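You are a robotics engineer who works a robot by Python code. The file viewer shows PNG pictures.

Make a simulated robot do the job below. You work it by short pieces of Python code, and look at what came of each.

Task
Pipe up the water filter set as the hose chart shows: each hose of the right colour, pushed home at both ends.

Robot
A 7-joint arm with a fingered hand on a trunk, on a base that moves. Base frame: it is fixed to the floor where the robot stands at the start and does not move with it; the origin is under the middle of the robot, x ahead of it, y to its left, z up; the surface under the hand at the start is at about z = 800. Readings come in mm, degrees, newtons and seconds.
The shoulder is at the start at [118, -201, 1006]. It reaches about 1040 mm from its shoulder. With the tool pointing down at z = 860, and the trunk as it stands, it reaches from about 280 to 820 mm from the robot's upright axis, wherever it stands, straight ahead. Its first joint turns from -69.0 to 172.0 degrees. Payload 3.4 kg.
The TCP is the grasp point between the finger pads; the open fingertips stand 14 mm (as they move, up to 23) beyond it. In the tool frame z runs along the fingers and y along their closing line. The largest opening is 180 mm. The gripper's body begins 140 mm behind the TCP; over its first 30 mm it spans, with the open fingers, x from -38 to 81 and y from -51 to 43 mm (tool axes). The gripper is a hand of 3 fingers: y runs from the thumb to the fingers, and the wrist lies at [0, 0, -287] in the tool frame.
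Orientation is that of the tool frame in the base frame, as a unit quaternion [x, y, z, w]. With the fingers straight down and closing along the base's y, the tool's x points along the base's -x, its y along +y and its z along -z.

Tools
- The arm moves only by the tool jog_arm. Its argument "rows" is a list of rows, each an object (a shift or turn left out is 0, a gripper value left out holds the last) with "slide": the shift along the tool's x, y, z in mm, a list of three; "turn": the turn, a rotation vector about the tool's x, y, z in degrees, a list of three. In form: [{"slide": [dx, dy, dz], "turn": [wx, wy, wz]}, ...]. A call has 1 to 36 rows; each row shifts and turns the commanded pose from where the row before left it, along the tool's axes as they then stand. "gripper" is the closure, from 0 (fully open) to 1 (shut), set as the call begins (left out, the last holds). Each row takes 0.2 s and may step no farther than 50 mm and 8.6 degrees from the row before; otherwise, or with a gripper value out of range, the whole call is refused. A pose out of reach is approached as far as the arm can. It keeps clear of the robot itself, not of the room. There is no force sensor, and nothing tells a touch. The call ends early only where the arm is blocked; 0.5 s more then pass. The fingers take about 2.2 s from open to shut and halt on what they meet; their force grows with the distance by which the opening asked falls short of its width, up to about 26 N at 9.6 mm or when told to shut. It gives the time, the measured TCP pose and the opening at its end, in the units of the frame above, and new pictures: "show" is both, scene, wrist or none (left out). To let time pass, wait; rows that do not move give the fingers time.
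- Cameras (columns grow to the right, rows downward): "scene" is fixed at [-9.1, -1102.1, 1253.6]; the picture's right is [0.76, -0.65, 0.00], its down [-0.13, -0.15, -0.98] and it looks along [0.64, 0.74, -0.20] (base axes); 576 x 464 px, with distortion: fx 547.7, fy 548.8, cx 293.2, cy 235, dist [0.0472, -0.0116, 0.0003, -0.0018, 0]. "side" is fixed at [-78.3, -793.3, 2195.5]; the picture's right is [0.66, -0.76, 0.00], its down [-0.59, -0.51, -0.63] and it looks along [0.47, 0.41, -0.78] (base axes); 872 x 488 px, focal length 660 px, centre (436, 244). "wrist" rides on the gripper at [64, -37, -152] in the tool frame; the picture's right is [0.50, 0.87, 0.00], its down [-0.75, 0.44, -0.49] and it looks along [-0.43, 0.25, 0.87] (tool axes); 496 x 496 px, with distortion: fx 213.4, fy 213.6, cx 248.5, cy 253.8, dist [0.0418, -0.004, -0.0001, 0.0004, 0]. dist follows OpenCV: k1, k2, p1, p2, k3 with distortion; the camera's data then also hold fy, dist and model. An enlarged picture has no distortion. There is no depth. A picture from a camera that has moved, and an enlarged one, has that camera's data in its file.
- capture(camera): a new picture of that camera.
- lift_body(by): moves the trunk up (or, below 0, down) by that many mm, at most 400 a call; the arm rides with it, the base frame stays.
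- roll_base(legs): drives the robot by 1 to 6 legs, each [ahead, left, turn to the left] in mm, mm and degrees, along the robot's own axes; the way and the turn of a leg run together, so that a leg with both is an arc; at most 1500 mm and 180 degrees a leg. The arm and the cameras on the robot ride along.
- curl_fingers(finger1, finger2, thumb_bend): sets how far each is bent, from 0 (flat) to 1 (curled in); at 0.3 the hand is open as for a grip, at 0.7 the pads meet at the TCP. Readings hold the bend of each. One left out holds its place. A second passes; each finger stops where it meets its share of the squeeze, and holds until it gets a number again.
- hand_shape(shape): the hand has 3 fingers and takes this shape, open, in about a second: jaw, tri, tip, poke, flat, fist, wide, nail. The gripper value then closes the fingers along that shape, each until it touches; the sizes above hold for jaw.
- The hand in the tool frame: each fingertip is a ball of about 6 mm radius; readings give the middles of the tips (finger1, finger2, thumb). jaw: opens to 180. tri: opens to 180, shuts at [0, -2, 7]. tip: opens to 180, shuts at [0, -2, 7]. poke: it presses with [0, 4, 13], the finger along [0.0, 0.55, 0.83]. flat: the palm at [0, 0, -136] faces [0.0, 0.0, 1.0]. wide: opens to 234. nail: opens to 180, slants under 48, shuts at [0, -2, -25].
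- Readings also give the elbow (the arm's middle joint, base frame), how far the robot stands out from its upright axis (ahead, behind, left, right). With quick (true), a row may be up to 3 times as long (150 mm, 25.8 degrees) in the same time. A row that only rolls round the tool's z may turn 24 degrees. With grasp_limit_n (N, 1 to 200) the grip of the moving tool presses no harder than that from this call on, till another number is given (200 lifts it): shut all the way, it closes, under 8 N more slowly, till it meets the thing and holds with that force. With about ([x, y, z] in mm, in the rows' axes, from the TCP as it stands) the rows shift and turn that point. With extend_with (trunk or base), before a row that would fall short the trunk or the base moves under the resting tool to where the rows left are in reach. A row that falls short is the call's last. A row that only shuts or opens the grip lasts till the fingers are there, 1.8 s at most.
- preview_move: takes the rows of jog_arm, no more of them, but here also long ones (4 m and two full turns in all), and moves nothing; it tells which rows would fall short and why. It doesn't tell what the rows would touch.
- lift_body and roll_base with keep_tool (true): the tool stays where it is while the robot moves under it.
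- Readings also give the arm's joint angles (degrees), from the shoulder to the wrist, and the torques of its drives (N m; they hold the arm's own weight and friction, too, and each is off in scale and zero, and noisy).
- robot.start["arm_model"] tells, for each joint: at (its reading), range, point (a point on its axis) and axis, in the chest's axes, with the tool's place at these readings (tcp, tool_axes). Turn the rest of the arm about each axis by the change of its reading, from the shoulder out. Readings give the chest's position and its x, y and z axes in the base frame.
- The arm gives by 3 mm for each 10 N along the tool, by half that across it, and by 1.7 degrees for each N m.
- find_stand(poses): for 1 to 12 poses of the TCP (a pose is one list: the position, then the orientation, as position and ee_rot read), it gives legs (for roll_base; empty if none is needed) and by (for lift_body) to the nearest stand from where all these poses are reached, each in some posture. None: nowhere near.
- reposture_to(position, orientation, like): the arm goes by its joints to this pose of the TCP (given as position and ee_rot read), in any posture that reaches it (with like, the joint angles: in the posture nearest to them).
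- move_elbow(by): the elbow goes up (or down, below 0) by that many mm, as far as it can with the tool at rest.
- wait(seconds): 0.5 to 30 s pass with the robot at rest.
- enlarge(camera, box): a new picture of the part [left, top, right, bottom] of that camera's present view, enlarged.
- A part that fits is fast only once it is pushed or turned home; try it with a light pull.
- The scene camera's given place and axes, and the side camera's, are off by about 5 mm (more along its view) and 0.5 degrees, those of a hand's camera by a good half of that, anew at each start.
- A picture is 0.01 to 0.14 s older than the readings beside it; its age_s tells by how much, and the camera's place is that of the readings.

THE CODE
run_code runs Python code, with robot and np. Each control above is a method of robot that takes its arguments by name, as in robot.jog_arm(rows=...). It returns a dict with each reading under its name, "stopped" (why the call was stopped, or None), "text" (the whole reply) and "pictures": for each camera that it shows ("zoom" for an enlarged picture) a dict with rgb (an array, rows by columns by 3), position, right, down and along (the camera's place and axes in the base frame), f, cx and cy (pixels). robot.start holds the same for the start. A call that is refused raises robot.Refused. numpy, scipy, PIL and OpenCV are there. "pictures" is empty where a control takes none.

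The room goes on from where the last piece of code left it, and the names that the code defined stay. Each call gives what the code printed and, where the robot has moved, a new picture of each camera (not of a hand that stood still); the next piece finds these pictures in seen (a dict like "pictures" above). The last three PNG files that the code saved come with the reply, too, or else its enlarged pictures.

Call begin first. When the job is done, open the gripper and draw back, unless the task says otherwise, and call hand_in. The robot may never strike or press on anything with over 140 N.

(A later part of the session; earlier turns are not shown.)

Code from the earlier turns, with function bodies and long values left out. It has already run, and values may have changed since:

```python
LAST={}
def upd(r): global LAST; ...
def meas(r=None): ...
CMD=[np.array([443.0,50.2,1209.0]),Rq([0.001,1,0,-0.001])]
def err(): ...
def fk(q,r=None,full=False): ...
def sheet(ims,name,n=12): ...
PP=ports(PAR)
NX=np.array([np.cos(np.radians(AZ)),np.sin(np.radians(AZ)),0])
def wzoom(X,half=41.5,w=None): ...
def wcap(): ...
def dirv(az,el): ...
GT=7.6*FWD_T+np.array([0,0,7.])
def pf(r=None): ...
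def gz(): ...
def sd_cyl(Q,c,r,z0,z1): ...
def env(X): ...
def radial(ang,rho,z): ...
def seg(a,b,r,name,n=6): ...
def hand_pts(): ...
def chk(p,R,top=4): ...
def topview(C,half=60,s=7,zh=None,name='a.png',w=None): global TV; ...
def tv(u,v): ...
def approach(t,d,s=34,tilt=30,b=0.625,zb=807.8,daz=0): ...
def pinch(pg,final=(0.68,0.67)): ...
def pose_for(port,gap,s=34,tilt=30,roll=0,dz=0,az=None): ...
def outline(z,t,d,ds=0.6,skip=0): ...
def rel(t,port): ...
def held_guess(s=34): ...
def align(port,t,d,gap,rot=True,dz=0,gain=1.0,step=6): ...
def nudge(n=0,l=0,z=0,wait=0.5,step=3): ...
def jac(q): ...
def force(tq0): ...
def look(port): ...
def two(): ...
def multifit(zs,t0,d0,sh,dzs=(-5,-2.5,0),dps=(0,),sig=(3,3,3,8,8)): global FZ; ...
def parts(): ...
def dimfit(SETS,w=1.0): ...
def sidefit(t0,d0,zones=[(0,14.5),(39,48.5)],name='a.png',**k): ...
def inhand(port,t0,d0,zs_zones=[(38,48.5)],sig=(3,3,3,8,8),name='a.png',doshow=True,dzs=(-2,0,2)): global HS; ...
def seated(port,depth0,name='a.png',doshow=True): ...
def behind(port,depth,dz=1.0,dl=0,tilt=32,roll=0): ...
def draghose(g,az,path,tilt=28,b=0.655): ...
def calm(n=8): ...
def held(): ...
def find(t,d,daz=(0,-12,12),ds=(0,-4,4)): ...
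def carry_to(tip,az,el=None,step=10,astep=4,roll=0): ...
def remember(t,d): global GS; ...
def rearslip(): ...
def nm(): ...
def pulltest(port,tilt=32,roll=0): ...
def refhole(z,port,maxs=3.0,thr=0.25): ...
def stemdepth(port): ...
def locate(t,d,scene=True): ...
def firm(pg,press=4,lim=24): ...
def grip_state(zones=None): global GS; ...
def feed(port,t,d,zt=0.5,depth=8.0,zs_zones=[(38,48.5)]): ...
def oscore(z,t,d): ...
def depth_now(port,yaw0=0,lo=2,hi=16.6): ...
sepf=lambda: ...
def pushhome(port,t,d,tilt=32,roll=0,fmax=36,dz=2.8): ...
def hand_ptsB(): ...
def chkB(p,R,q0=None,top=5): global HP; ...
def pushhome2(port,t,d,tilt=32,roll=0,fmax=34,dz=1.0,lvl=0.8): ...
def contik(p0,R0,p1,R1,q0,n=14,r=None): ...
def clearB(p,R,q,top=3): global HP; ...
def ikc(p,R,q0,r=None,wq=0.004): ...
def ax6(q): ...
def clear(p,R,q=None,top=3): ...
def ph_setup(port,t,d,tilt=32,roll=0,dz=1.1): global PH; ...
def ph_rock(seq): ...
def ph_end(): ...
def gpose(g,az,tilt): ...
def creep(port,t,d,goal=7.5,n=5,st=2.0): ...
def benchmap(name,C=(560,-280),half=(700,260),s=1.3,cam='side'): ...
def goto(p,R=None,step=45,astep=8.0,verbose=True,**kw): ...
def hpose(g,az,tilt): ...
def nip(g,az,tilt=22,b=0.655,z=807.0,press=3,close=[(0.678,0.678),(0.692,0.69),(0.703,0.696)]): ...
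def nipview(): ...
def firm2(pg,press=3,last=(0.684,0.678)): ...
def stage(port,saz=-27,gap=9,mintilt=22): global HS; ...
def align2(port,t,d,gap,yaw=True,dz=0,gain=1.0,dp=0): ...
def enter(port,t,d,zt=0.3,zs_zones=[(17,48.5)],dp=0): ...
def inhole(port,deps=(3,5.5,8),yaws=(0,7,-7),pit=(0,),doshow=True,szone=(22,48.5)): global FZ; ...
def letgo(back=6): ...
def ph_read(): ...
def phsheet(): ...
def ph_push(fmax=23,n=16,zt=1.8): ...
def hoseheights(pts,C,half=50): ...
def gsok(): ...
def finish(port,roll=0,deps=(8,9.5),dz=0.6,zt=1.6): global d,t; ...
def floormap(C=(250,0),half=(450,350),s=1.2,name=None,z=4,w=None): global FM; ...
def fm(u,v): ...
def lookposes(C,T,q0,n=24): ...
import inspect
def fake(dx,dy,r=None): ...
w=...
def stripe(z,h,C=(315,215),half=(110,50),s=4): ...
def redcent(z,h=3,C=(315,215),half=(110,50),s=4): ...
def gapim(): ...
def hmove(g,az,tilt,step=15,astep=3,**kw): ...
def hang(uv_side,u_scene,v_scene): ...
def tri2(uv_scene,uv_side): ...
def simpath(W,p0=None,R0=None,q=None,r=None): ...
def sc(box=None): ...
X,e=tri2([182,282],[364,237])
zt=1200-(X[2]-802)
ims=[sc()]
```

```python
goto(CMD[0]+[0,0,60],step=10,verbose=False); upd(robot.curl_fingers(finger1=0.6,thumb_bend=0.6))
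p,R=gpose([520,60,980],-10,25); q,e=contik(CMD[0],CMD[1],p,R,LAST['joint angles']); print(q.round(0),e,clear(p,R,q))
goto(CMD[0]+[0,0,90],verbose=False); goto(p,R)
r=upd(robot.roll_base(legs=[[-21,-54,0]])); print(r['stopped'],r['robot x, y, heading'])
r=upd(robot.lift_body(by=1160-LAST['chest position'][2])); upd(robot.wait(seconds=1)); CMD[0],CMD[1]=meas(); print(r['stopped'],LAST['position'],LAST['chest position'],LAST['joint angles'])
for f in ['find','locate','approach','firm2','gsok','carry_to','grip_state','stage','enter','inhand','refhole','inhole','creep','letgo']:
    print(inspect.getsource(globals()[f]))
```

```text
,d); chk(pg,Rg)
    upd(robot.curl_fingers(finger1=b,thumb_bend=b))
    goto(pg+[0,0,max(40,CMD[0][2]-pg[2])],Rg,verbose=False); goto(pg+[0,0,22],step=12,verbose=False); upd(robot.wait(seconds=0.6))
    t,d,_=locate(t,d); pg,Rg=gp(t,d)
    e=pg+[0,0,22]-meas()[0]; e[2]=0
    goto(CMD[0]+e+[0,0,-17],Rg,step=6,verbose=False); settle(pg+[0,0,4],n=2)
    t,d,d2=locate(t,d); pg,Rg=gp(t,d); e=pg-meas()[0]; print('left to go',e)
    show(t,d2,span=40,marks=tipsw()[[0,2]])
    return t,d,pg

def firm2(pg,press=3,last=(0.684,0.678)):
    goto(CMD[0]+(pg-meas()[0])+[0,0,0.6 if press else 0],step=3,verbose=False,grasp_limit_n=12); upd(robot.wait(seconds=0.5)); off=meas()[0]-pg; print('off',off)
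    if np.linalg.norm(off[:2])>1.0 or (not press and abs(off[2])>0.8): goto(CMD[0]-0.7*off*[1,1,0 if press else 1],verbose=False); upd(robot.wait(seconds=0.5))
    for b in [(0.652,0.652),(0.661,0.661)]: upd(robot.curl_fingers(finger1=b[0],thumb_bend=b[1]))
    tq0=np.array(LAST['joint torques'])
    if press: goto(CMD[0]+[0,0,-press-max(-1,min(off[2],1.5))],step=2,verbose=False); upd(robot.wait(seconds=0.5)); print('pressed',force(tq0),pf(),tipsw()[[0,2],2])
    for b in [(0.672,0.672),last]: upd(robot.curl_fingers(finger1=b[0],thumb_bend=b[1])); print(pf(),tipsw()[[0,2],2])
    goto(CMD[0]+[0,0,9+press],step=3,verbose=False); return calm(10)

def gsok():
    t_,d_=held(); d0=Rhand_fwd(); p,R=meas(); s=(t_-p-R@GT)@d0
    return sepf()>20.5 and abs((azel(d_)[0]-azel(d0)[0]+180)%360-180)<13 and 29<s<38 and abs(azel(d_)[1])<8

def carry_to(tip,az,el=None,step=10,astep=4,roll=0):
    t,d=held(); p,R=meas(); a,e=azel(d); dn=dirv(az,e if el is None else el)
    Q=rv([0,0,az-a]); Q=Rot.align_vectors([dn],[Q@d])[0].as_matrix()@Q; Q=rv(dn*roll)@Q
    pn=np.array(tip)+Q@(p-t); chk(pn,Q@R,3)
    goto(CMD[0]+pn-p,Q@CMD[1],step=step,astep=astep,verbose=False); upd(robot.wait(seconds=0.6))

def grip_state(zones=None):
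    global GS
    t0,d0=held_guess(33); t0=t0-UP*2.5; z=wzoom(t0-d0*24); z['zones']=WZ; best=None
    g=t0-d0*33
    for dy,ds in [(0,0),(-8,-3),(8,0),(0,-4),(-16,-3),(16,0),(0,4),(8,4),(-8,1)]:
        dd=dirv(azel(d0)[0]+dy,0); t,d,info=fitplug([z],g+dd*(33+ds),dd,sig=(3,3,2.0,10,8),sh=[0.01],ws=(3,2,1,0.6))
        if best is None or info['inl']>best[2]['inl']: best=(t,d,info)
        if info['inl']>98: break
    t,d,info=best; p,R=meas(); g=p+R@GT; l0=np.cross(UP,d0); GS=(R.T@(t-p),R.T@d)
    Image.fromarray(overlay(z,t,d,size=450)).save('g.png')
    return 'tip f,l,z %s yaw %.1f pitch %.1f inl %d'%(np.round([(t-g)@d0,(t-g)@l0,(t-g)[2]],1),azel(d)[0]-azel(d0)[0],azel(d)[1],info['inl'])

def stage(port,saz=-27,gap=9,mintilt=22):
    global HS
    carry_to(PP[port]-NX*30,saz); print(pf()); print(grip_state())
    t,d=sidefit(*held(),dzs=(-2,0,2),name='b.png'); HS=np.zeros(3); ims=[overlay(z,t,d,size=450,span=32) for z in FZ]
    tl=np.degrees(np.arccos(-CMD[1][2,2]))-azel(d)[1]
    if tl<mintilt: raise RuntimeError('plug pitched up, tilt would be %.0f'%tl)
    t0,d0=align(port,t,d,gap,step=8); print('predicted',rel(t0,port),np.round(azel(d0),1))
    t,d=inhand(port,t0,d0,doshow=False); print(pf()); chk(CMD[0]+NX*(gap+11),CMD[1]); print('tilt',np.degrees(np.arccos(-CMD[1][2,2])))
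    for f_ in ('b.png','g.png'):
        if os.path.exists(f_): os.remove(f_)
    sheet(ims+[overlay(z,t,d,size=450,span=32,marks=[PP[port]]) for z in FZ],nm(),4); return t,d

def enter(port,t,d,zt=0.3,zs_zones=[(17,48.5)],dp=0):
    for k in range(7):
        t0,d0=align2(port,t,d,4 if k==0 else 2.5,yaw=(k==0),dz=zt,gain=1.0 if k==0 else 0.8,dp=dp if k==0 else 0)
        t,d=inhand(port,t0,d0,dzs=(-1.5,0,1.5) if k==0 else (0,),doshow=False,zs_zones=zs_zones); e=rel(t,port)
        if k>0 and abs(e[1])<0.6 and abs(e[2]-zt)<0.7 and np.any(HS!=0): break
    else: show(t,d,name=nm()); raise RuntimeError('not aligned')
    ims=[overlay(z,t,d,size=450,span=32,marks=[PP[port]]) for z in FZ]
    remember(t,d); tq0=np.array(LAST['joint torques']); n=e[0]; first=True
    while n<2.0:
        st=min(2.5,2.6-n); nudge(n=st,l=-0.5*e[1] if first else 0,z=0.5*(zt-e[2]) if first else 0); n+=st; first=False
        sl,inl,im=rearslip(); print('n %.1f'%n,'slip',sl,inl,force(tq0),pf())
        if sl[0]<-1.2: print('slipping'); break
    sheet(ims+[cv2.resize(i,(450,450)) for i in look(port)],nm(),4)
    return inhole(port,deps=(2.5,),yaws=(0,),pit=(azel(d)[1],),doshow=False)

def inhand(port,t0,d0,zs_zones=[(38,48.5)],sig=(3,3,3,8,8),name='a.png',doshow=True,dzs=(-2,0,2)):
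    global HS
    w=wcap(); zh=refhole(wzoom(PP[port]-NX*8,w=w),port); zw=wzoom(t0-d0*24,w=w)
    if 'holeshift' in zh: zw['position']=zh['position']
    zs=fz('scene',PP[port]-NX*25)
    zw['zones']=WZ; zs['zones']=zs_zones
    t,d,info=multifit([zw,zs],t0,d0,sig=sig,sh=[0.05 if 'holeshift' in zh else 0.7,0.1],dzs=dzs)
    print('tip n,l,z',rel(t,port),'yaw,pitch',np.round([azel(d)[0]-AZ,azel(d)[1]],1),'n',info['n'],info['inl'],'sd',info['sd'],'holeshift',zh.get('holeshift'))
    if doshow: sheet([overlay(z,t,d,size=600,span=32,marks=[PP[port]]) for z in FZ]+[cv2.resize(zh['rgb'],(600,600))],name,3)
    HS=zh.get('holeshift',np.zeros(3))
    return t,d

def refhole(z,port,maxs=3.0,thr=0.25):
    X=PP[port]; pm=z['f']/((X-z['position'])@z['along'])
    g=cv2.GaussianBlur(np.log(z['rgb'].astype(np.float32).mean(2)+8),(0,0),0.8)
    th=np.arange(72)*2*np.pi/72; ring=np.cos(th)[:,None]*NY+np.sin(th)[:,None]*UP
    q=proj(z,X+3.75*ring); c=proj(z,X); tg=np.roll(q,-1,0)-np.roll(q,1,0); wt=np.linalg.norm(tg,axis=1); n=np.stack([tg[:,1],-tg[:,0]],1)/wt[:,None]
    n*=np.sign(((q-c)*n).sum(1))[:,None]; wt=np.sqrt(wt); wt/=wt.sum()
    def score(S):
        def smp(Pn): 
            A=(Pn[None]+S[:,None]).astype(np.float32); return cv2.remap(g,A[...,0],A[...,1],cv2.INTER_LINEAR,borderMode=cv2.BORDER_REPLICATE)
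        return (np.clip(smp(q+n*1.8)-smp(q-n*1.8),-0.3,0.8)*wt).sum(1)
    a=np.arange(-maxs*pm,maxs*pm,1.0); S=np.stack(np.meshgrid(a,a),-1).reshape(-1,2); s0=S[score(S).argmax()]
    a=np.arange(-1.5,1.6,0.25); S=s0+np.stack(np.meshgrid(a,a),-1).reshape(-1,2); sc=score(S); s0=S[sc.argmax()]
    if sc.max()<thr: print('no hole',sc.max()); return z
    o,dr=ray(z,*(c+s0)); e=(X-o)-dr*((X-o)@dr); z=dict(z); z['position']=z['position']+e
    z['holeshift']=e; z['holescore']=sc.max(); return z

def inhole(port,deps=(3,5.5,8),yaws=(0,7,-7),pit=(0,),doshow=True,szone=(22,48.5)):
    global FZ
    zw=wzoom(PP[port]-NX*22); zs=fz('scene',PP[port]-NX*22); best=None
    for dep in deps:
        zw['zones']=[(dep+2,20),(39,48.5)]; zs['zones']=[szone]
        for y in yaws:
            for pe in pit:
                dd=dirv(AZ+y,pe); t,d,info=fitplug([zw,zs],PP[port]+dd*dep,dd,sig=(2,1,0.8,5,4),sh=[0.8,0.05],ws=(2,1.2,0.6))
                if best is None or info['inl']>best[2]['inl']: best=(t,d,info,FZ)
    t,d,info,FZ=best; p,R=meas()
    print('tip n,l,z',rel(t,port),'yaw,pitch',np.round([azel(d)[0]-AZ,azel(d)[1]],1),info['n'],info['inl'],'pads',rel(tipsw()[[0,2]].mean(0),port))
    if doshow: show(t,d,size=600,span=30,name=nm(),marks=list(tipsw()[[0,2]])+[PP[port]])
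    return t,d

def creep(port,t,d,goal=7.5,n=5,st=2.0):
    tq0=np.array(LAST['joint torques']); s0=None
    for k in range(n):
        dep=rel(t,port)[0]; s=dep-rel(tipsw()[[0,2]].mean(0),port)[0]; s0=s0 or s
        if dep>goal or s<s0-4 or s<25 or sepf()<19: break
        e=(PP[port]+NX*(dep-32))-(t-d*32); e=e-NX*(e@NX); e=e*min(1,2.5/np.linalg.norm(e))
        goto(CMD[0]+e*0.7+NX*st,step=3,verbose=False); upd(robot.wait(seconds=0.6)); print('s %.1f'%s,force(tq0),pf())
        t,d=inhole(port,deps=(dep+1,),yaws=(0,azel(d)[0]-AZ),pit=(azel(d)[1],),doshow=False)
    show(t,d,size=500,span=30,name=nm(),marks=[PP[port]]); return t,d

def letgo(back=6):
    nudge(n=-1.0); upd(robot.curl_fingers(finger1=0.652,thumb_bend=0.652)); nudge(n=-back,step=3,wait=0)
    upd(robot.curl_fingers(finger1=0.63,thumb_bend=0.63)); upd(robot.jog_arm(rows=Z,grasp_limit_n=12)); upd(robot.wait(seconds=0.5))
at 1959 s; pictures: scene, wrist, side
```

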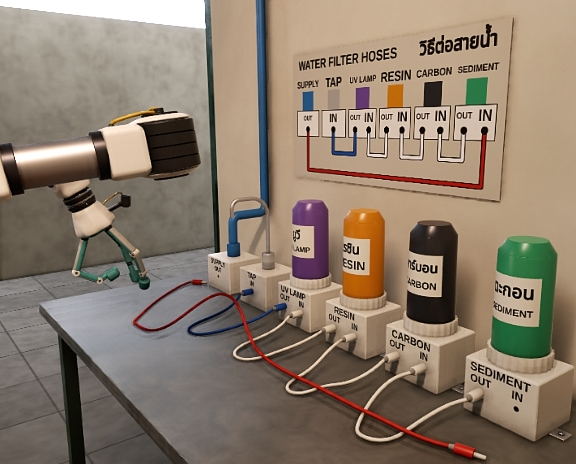

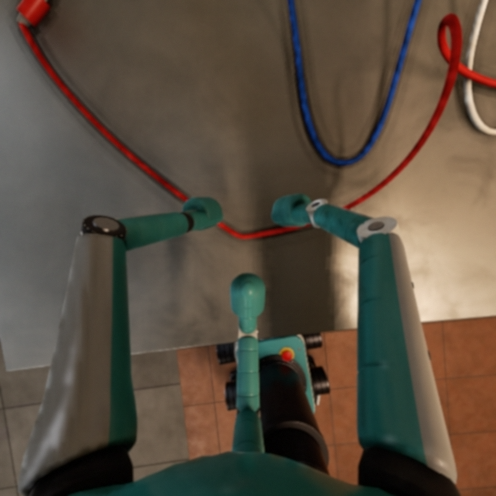

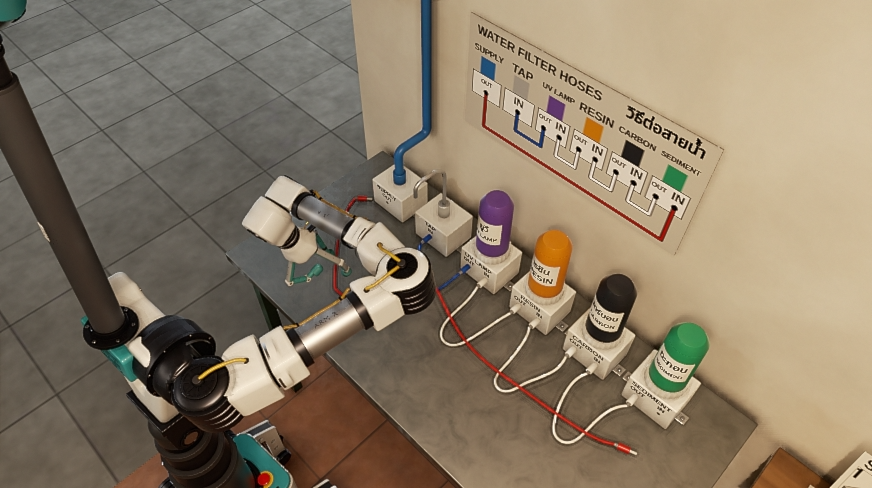

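```python
print(LAST['position'],LAST['chest position'],LAST['joint angles'],LAST['elbow'],LAST['robot x, y, heading'])
p,R=gpose([690,215,880],0,28); q,e=contik(CMD[0],CMD[1],p,R,LAST['joint angles']); print(q.round(0),e,clear(p,R,q),fk(q,full=True)[2][3])
```

```text
[485.9, 30.5, 897.3] [33.3, 26.9, 1162.0] [104.0, 22.9, -94.1, 117.0, -108.2, 92.0, 43.8] [413.8, -316.6, 1208.9] [-1.2, 6.9, -0.4]
[  99.   -3.  -94.   64. -111.   76.   11.] 0.0017443840979107208 [(('finger', 'box0'), 78), (('third', 'table'), 88), (('finger', 'table'), 104)] [ 430.73 -119.94 1184.78]
at 1959 s; pictures: none, as the robot has not moved
```

```python
p,R=gpose([680,200,885],-5,28); goto(p,R); upd(robot.wait(seconds=0.7))
w=wcap(); zh=refhole(wzoom(PP['sup']-NX*8,w=w),'sup',maxs=8); print(zh.get('holeshift'),zh.get('holescore'))
topview([730,225],70,6,name=nm(),w=w)
```

```text
at [670.04 200.87 887.61] err [  1.06 -22.57   2.49] [ 0.54 -0.11 -0.5 ] q [99.7, -0.6, -93.0, 69.2, -112.8, 80.8, 18.0]
FELL SHORT t: 1961.2
position: [671.1, 178.3, 890.1]
ee_rot: [0.924, -0.297, 0.236, -0.056]
finger_gap: 35.2
shape: fingers
bend: [0.6, 0.74, 0.6]
fingertips: [[24.8, 13.9, 8.9], [-12.5, 7.4, -45.3], [-0.7, -28.9, 6.6]]
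joint angles: [99.7, -0.6, -93.0, 69.2, -112.8, 80.8, 18.0]
joint torques: [24.73, 1.21, 8.36, -0.9, 0.23, -0.17, 0.14]
elbow: [432.2, -164.2, 1184.1]
joints allow a turn about the tool's z o
Traceback (most recent call last):
  File "code209", line 1, in <module>
    p,R=gpose([680,200,885],-5,28); goto(p,R); upd(robot.wait(seconds=0.7))
                                    ~~~~^^^^^
  File "code116", line 8, in goto
    print('FELL SHORT',r['text'][:400]); CMD[0],CMD[1]=meas(); raise RuntimeError('fell short')
                                                               ^^^^^^^^^^^^^^^^^^^^^^^^^^^^^^^^
RuntimeError: fell short
at 1961 s; pictures: scene, wrist, side
```

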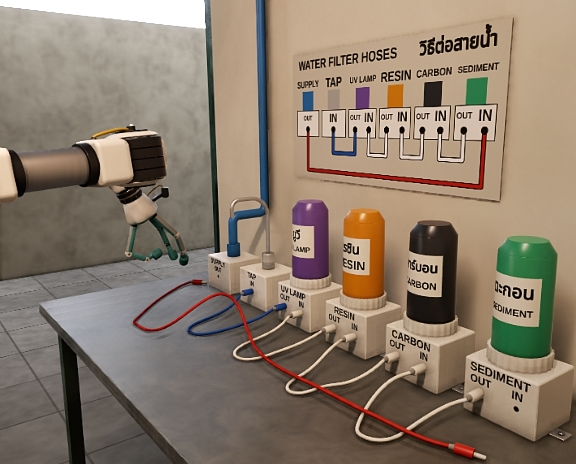

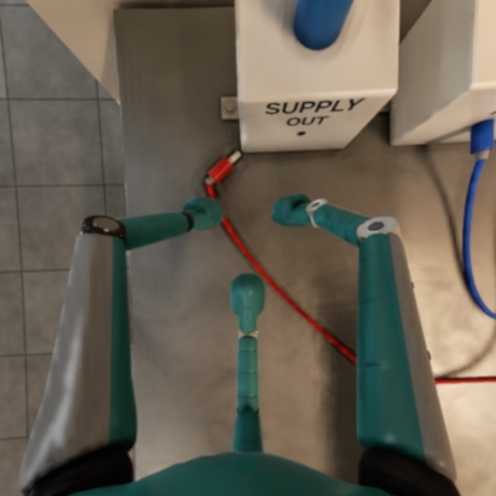

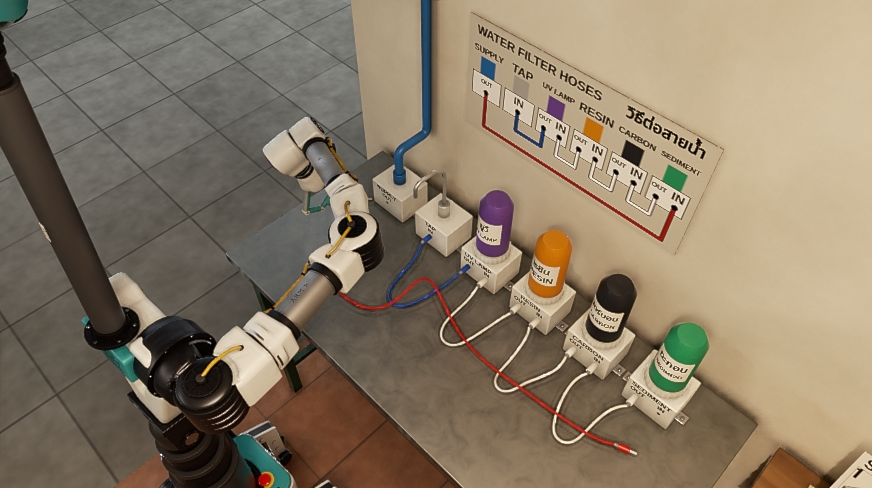

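```python
print(LAST['text'][380:])
upd(robot.wait(seconds=0.7)); CMD[0],CMD[1]=meas(); print(CMD[0])
w=wcap(); zh=refhole(wzoom(PP['sup']-NX*8,w=w),'sup',maxs=8); print(zh.get('holeshift'),zh.get('holescore'))
topview([735,200],70,6,name=nm(),w=w)
```

```text
about the tool's z of: [180.0, -190.0]
trunk travel left (down, up): [-267.0, 275.0]
robot x, y, heading: [-3.9, -0.6, 0.1]
stands out: [702.0, 286.0, 261.0, 259.0]
chest position: [35.0, 10.8, 1161.8]
chest axes: [[0.9943, 0.0003, -0.1067], [-0.0011, 1.0, -0.0079], [0.1067, 0.0079, 0.9943]]
[672.2 190.7 888. ]
[-0.85  1.68 -0.98] 0.800000011920929
at 1962 s; pictures: scene, wrist, side, p130.png
```

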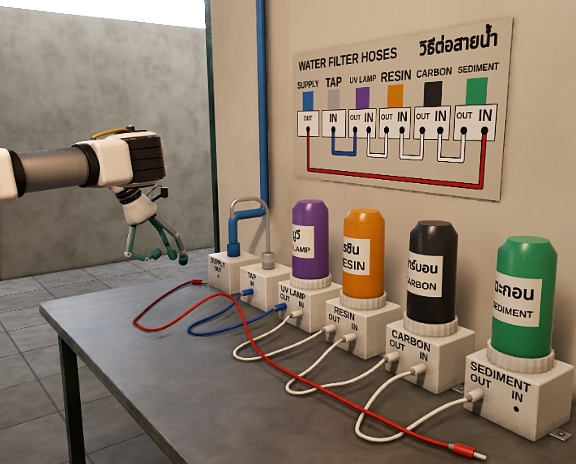

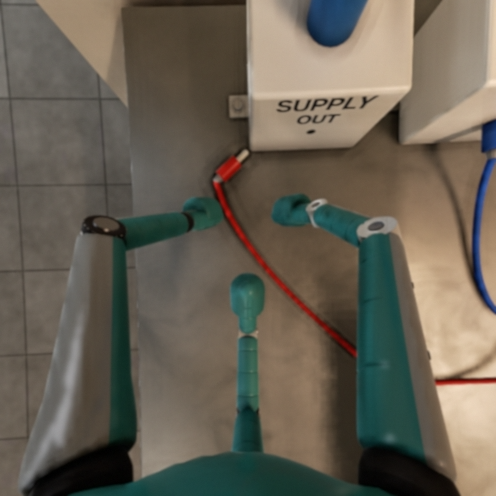

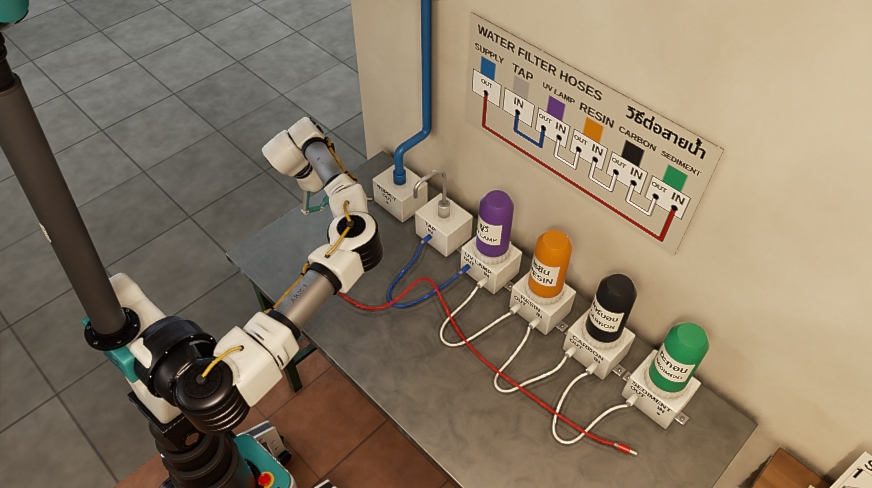

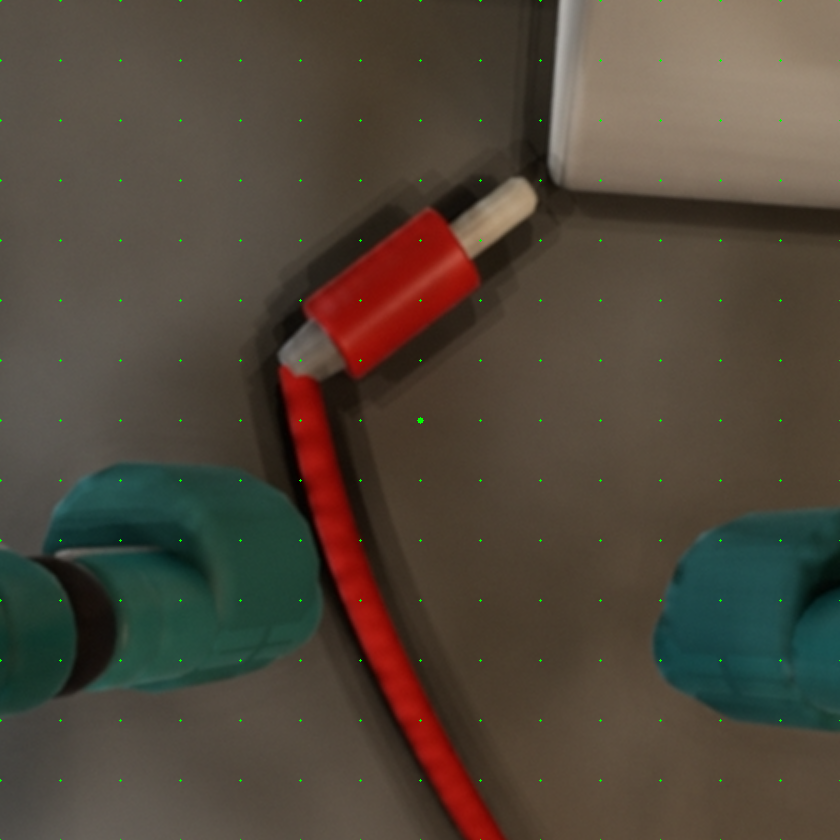

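```python
t,d=find(tv(530,190),dirv(-52,0))
t,d,pg=approach(t,d,s=35,tilt=33,b=0.64,zb=808.5); print(LAST['robot x, y, heading'])
```

```text
found [773.18 181.94 808.29] [-52.   -2.2] [190] 186
q [  84.  -23.  -68.   28. -150.   85.   38.] ikerr 38.7 [(('third', 'table'), 10), (('finger', 'table'), 33), (('finger', 'box0'), 48), (('palm', 'table'), 94)]
FELL SHORT t: 1965.9
position: [718.4, 188.2, 892.3]
ee_rot: [0.812, -0.52, 0.266, 0.01]
finger_gap: 20.1
shape: fingers
bend: [0.64, 0.74, 0.64]
fingertips: [[17.9, 10.3, 8.4], [-12.5, 7.4, -45.3], [-0.1, -20.1, 7.0]]
joint angles: [91.8, -21.5, -72.9, 32.7, -138.9, 94.0, 24.9]
joint torques: [23.78, 0.16, 5.01, 3.27, 0.35, 0.04, 0.06]
elbow: [394.8, -30.2, 1146.2]
out of reach, approached as far as the arm
Traceback (most recent call last):
  File "code211", line 2, in <module>
    t,d,pg=approach(t,d,s=35,tilt=33,b=0.64,zb=808.5); print(LAST['robot x, y, heading'])
           ~~~~~~~~^^^^^^^^^^^^^^^^^^^^^^^^^^^^^^^^^^
  File "code32", line 13, in approach
    goto(pg+[0,0,max(40,CMD[0][2]-pg[2])],Rg,verbose=False); goto(pg+[0,0,22],step=12,verbose=False); upd(robot.wait(seconds=0.6))
    ~~~~^^^^^^^^^^^^^^^^^^^^^^^^^^^^^^^^^^^^^^^^^^^^^^^^^^^
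  File "code116", line 8, in goto
    print('FELL SHORT',r['text'][:400]); CMD[0],CMD[1]=meas(); raise RuntimeError('fell short')
                                                               ^^^^^^^^^^^^^^^^^^^^^^^^^^^^^^^^
RuntimeError: fell short
at 1966 s; pictures: scene, wrist, side, 3986_zoom.png
```

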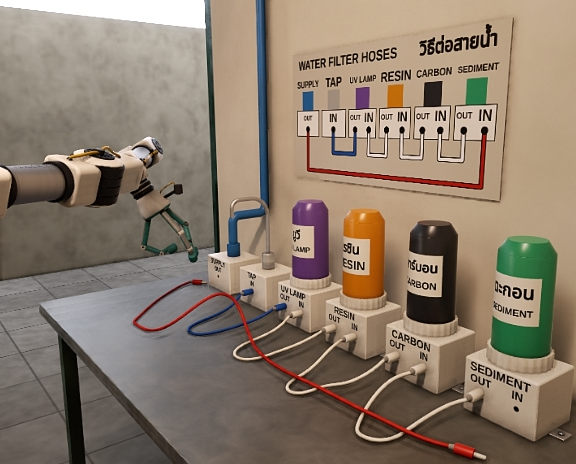

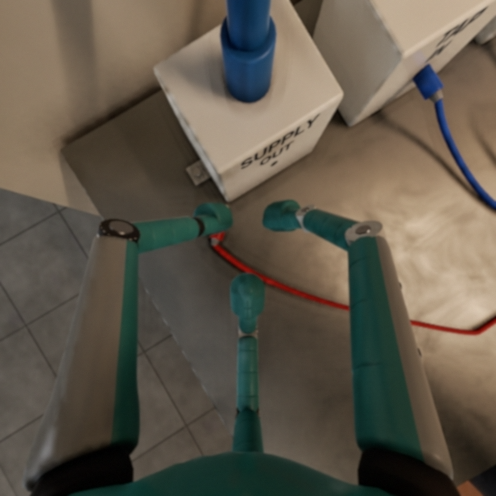

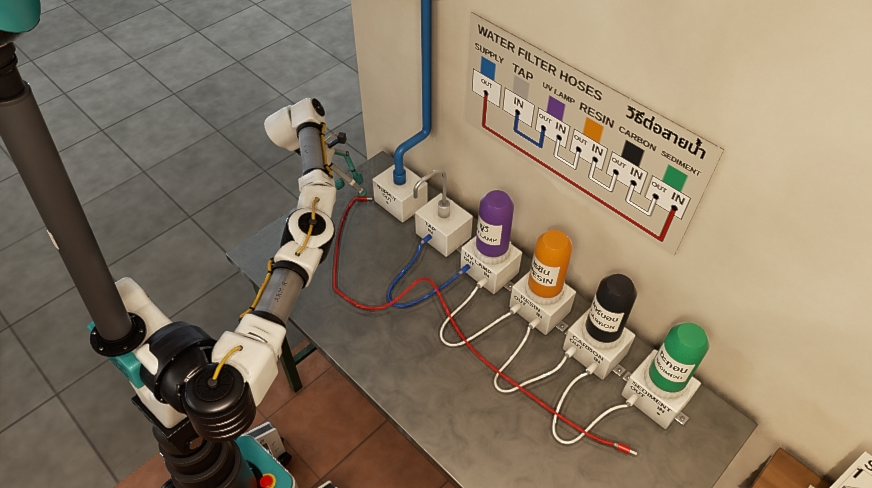

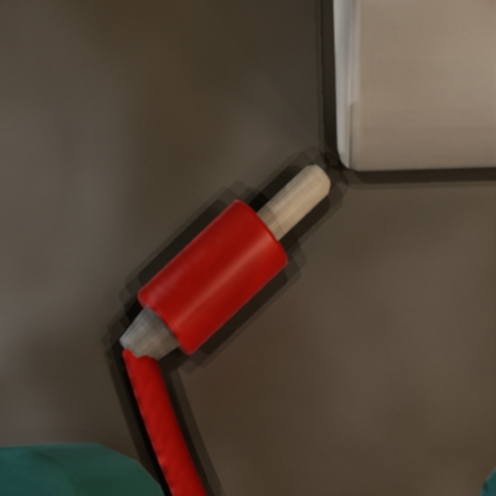

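```python
p,R=gpose([640,20,910],-40,33); goto(p,R,step=25); upd(robot.wait(seconds=0.5))
r=upd(robot.roll_base(legs=[[20,230,0]])); upd(robot.wait(seconds=1.5)); CMD[0],CMD[1]=meas(); print(r['stopped'],LAST['robot x, y, heading'],CMD[0],LAST['joint angles'])
p,R=gpose([735,215,880],-52,33); chk(p,R); goto(p,R,step=25); upd(robot.wait(seconds=1)); print(err(),LAST['robot x, y, heading'])
w=wcap(); zh=refhole(wzoom(PP['sup']-NX*8,w=w),'sup',maxs=8); print(zh.get('holeshift'),zh.get('holescore'))
t,d=find(t,d)
t,d,pg=approach(t,d,s=35,tilt=33,b=0.64,zb=808.5); print(LAST['robot x, y, heading'])
```

```text
at [632.2   26.55 911.73] err [ 0.3   6.25 -0.23] [ 0.33 -0.26  0.09] q [100.7, 7.2, -91.5, 81.5, -116.1, 102.4, 51.1]
None [21.4, 227.3, 0.3] [652.7 254.7 910.9] [100.7, 7.1, -91.6, 81.5, -116.1, 102.4, 51.1]
q [  97.    3.  -93.   59. -119.   98.   46.] ikerr 0.0 [(('finger', 'box0'), 60), (('third', 'table'), 81), (('finger', 'pipe'), 102), (('finger', 'table'), 104)]
at [728.73 223.03 881.73] err [ 1.17 -3.33 -0.23] [0.12 0.19 0.18] q [97.7, 2.9, -92.8, 60.0, -118.6, 98.8, 46.7]
(array([ 1.27, -3.13, -0.63]), array([0.2 , 0.11, 0.21])) [21.5, 225.0, -0.0]
[ 0.1   0.7  -0.37] 0.7967837732695049
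found [772.52 182.86 807.72] [-52.4  -1.3] [170] 145
q [  92.   -0.  -95.   52. -122.   92.   46.] ikerr 0.0 [(('third', 'table'), 10), (('finger', 'table'), 33), (('finger', 'box0'), 49), (('palm', 'table'), 94)]
plug [771.78 182.82 809.25] [-52.8   0. ] [193, 146] 295 axis z at 32: 809.2
settled [-0.63  1.51 -0.93] cmd off [-0.64  3.26 -0.05]
plug [771.33 183.96 808.23] [-52.6  -1.1] [189, 101] 278 axis z at 32: 808.9
left to go [ 0.06 -0.46 -3.07]
[21.5, 225.0, -0.0]
at 1983 s; pictures: scene, wrist, side, a.png
```

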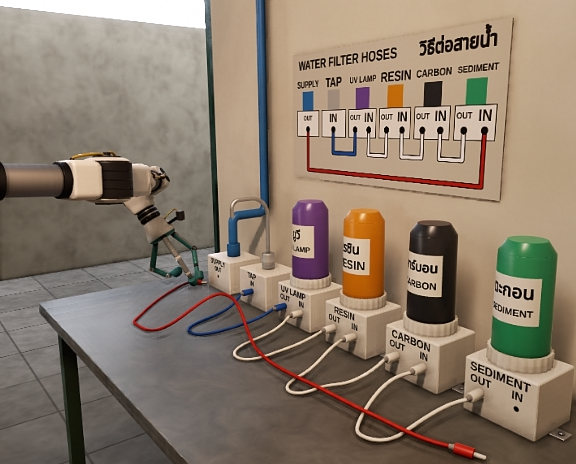

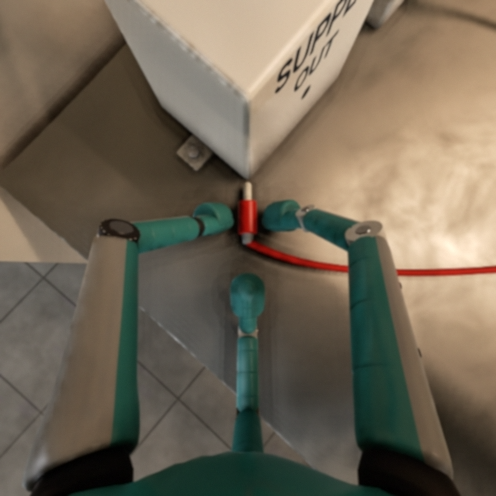

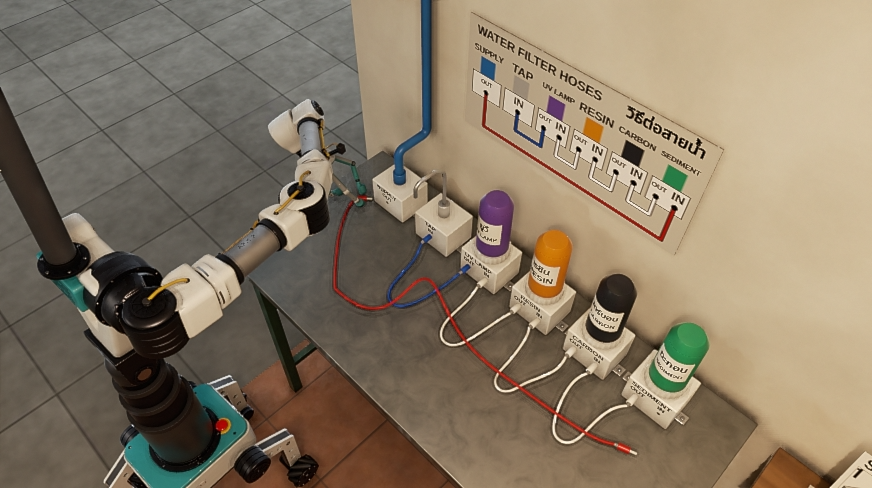

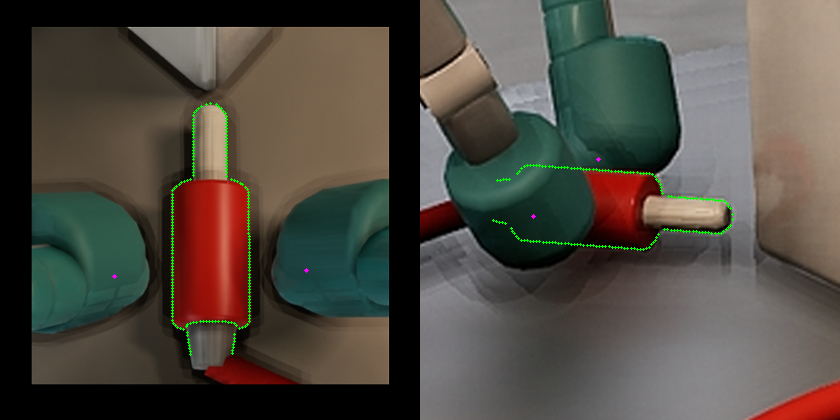

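```python
firm2(pg,last=(0.686,0.682)); print(gsok(),sepf())
```

```text
off [-0.26 -0.24  1.17]
pressed [-0.5  1.2 -5.5] bend [0.66, 0.74, 0.66] f1(f,s,z) [ 7.9 13.8  7.9] th [  7.6 -13.7   7. ] [806.86 807.43]
bend [0.66, 0.74, 0.67] f1(f,s,z) [ 7.9 13.8  7.9] th [  7.2 -11.5   7.5] [807.93 807.9 ]
bend [0.66, 0.74, 0.68] f1(f,s,z) [ 7.9 13.8  7.9] th [ 5.6 -9.6  8.2] [808.44 806.99]
1 bend [0.69, 0.74, 0.69] f1(f,s,z) [-2.9 10.3  7. ] th [  6.8 -11.4   8.8]
tip f,l,z [ 28.  -12.7  -3.1] yaw -24.6 pitch -0.0 inl 36
False 23.889118861942148
at 1994 s; pictures: scene, wrist, side, g.png
```

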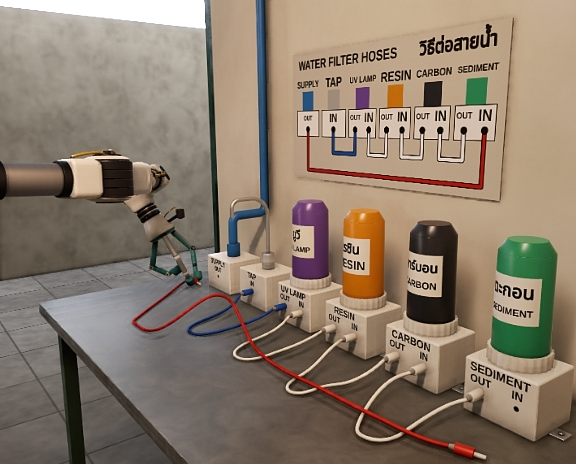

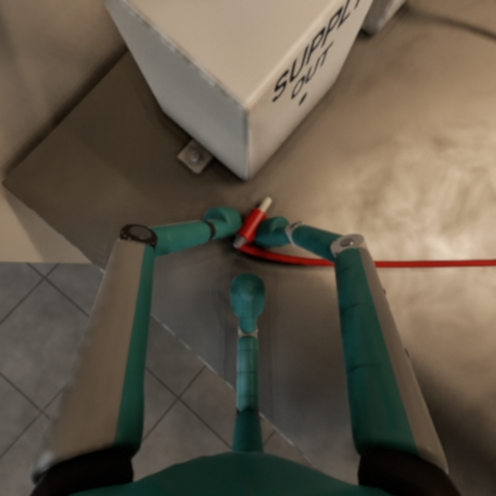

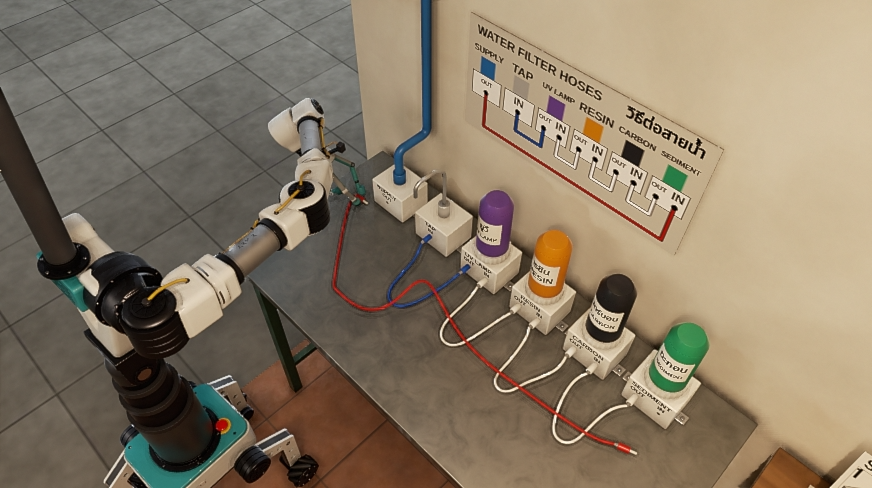

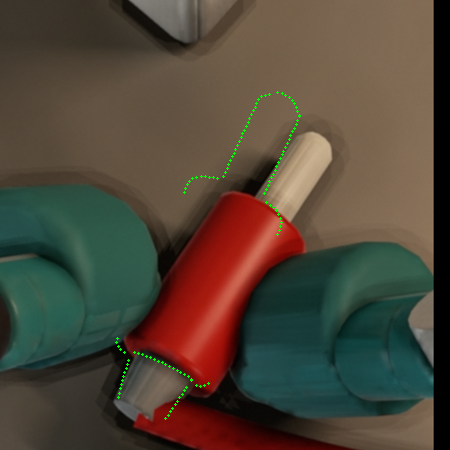

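```python
def gmove(g,az,tilt,step=6,astep=3):
    p,R=gpose(g,az,tilt); goto(p,R,step=step,astep=astep,verbose=False); upd(robot.wait(seconds=0.6)); print(np.round(g),pf(),'sep %.1f'%sepf())
p,R=meas(); g0=p+R@GT; print(g0)
ims=[]
gmove([728,210,g0[2]],-40,33); ims.append(gz()['rgb'])
gmove([712,205,g0[2]-2],20,30); ims.append(gz()['rgb'])
sheet(ims,nm())
```

```text
[750.06 212.79 817.18]
[728. 210. 817.] bend [0.7, 0.74, 0.69] f1(f,s,z) [-4.1 10.3  6.4] th [  6.8 -11.4   8.8] sep 24.5
[712. 205. 815.] bend [0.7, 0.74, 0.69] f1(f,s,z) [-4.1 10.3  6.4] th [  6.8 -11.4   8.8] sep 24.5
at 2002 s; pictures: scene, wrist, side, p131.png
```

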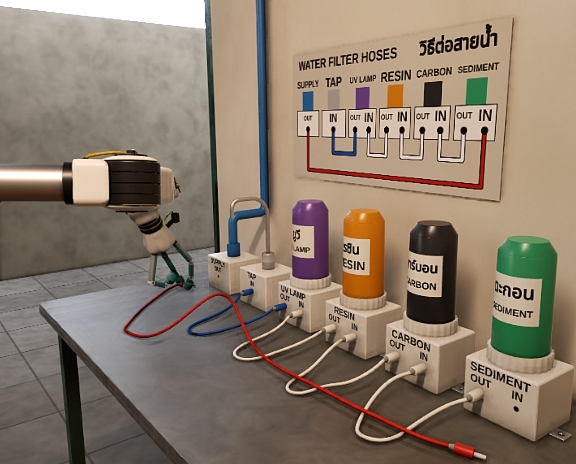

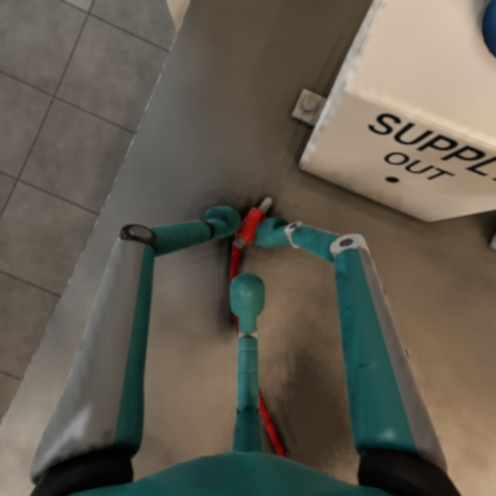

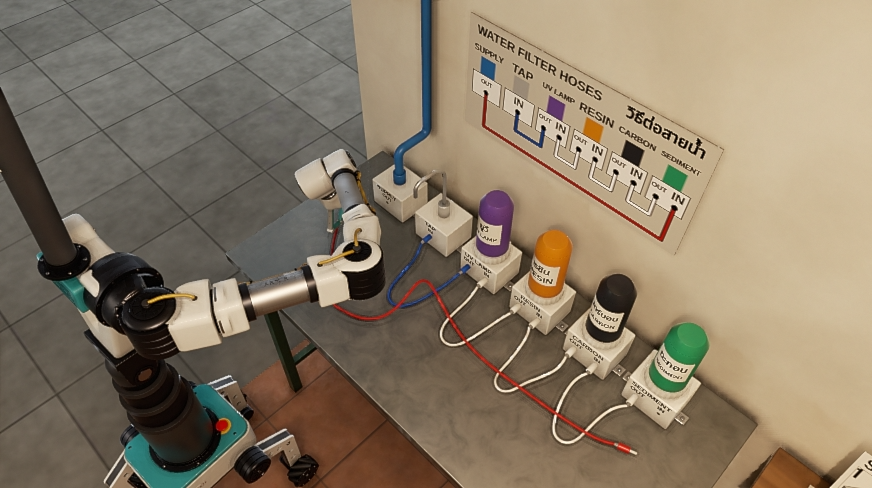

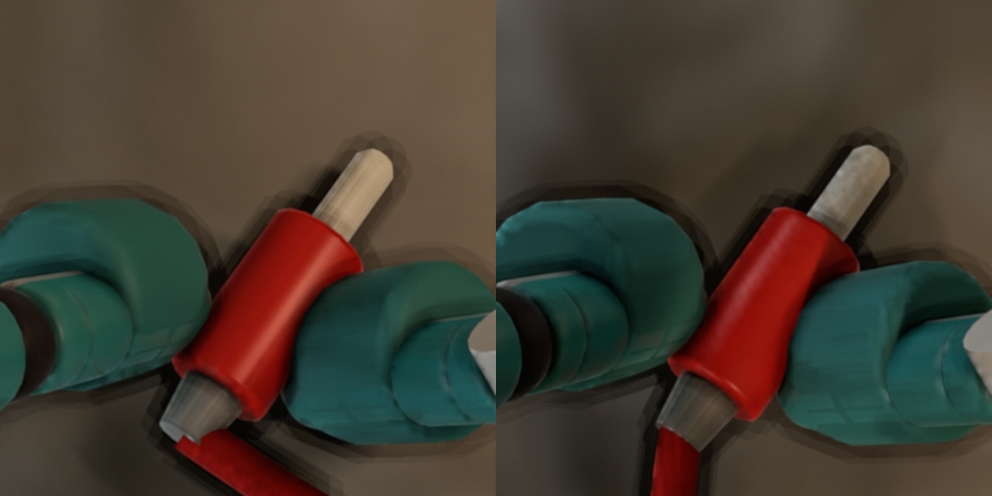

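```python
gmove([712,205,810],20,30,step=2)
for b in [0.672,0.66,0.635]: upd(robot.curl_fingers(finger1=b,thumb_bend=b))
goto(CMD[0]+[0,0,25],step=6,verbose=False); upd(robot.curl_fingers(finger1=0.6,thumb_bend=0.6))
gmove([700,205,850],-10,30,step=10,astep=5); topview([715,200],50,7,name=nm())
```

```text
[712 205 810] bend [0.7, 0.74, 0.68] f1(f,s,z) [-3.6 10.   6.1] th [  6.5 -11.5   9.3] sep 24.0
[700 205 850] bend [0.6, 0.74, 0.6] f1(f,s,z) [14.4 25.1  7. ] th [ 13.6 -24.5   7.1] sep 49.6
at 2012 s; pictures: scene, wrist, side, p132.png
```

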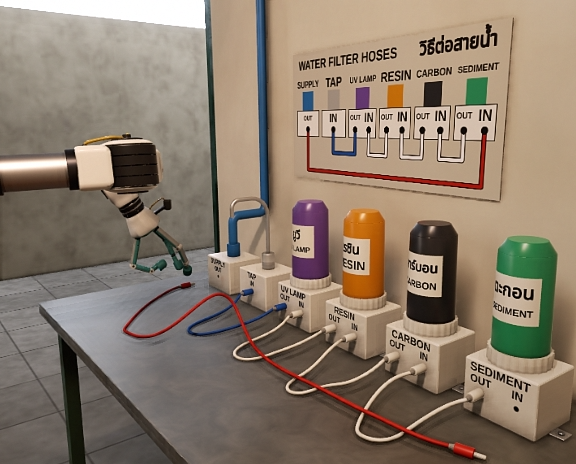

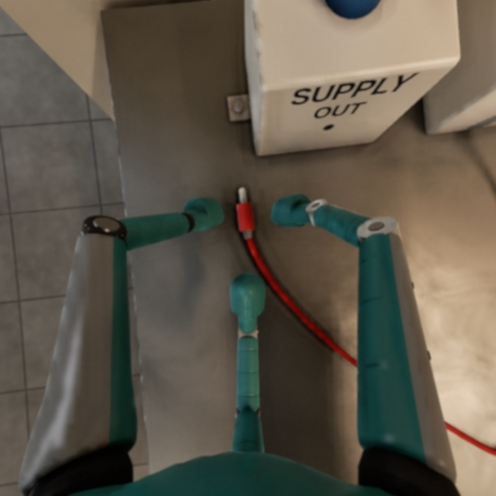

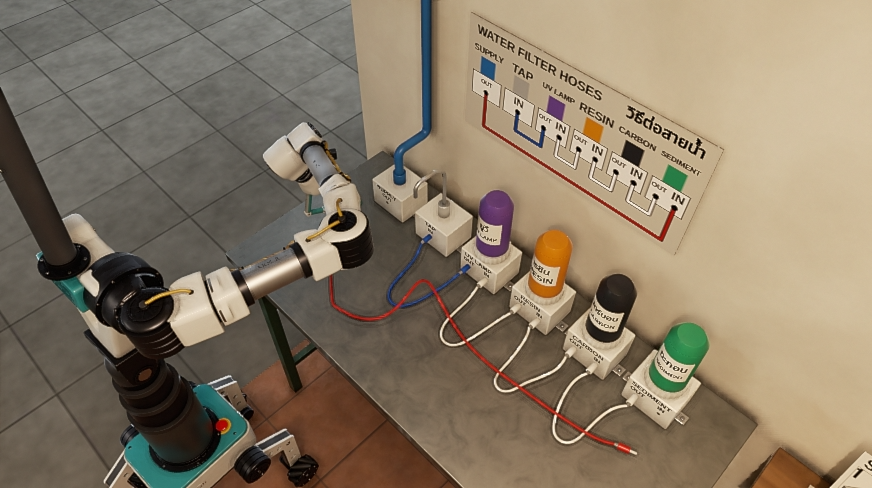

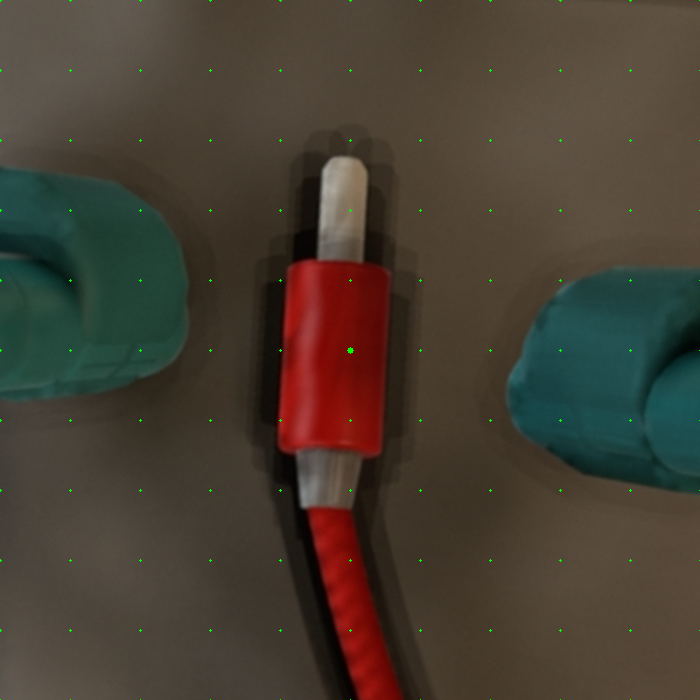

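```python
t,d=find(tv(344,156),dirv(-3,0))
t,d,pg=approach(t,d,s=35,tilt=33,b=0.64,zb=808.5)
firm2(pg,press=2.5,last=(0.686,0.682)); print(gsok(),sepf())
```

```text
found [741.95 200.66 808.07] [-3.2 -2.4] [192] 189
q [  95.   25. -100.   93. -124.   71.   19.] ikerr 0.0 [(('third', 'table'), 10), (('finger', 'table'), 33), (('finger', 'box0'), 60), (('palm', 'table'), 94)]
plug [742.89 200.2  809.21] [-3.2 -0.1] [190, 174] 331 axis z at 32: 809.2
settled [1.13 0.7  0.77] cmd off [1.91 1.97 0.12]
plug [742.26 200.2  809.32] [-3.2 -0.1] [190, 100] 277 axis z at 32: 809.4
left to go [-1.76 -0.69 -4.77]
off [ 0.86 -0.71  1.07]
pressed [-1.2  1.2 -5.7] bend [0.66, 0.74, 0.66] f1(f,s,z) [ 8.5 13.2  8.1] th [  6.9 -12.7   6.9] [808.17 808.33]
bend [0.66, 0.74, 0.66] f1(f,s,z) [ 8.5 13.2  8.1] th [  7.1 -12.2   5.3] [808.53 810.2 ]
bend [0.66, 0.74, 0.69] f1(f,s,z) [ 6.8 13.8  8.3] th [ 5.8 -9.2  7.8] [807.09 807.09]
2 bend [0.69, 0.74, 0.68] f1(f,s,z) [-5.3 14.4  6.1] th [ 5.7 -9.1  7. ]
tip f,l,z [27.7 -8.1 -2.4] yaw -13.7 pitch -4.4 inl 46
False 25.909264752207847
at 2032 s; pictures: scene, wrist, side, a.png, g.png
```

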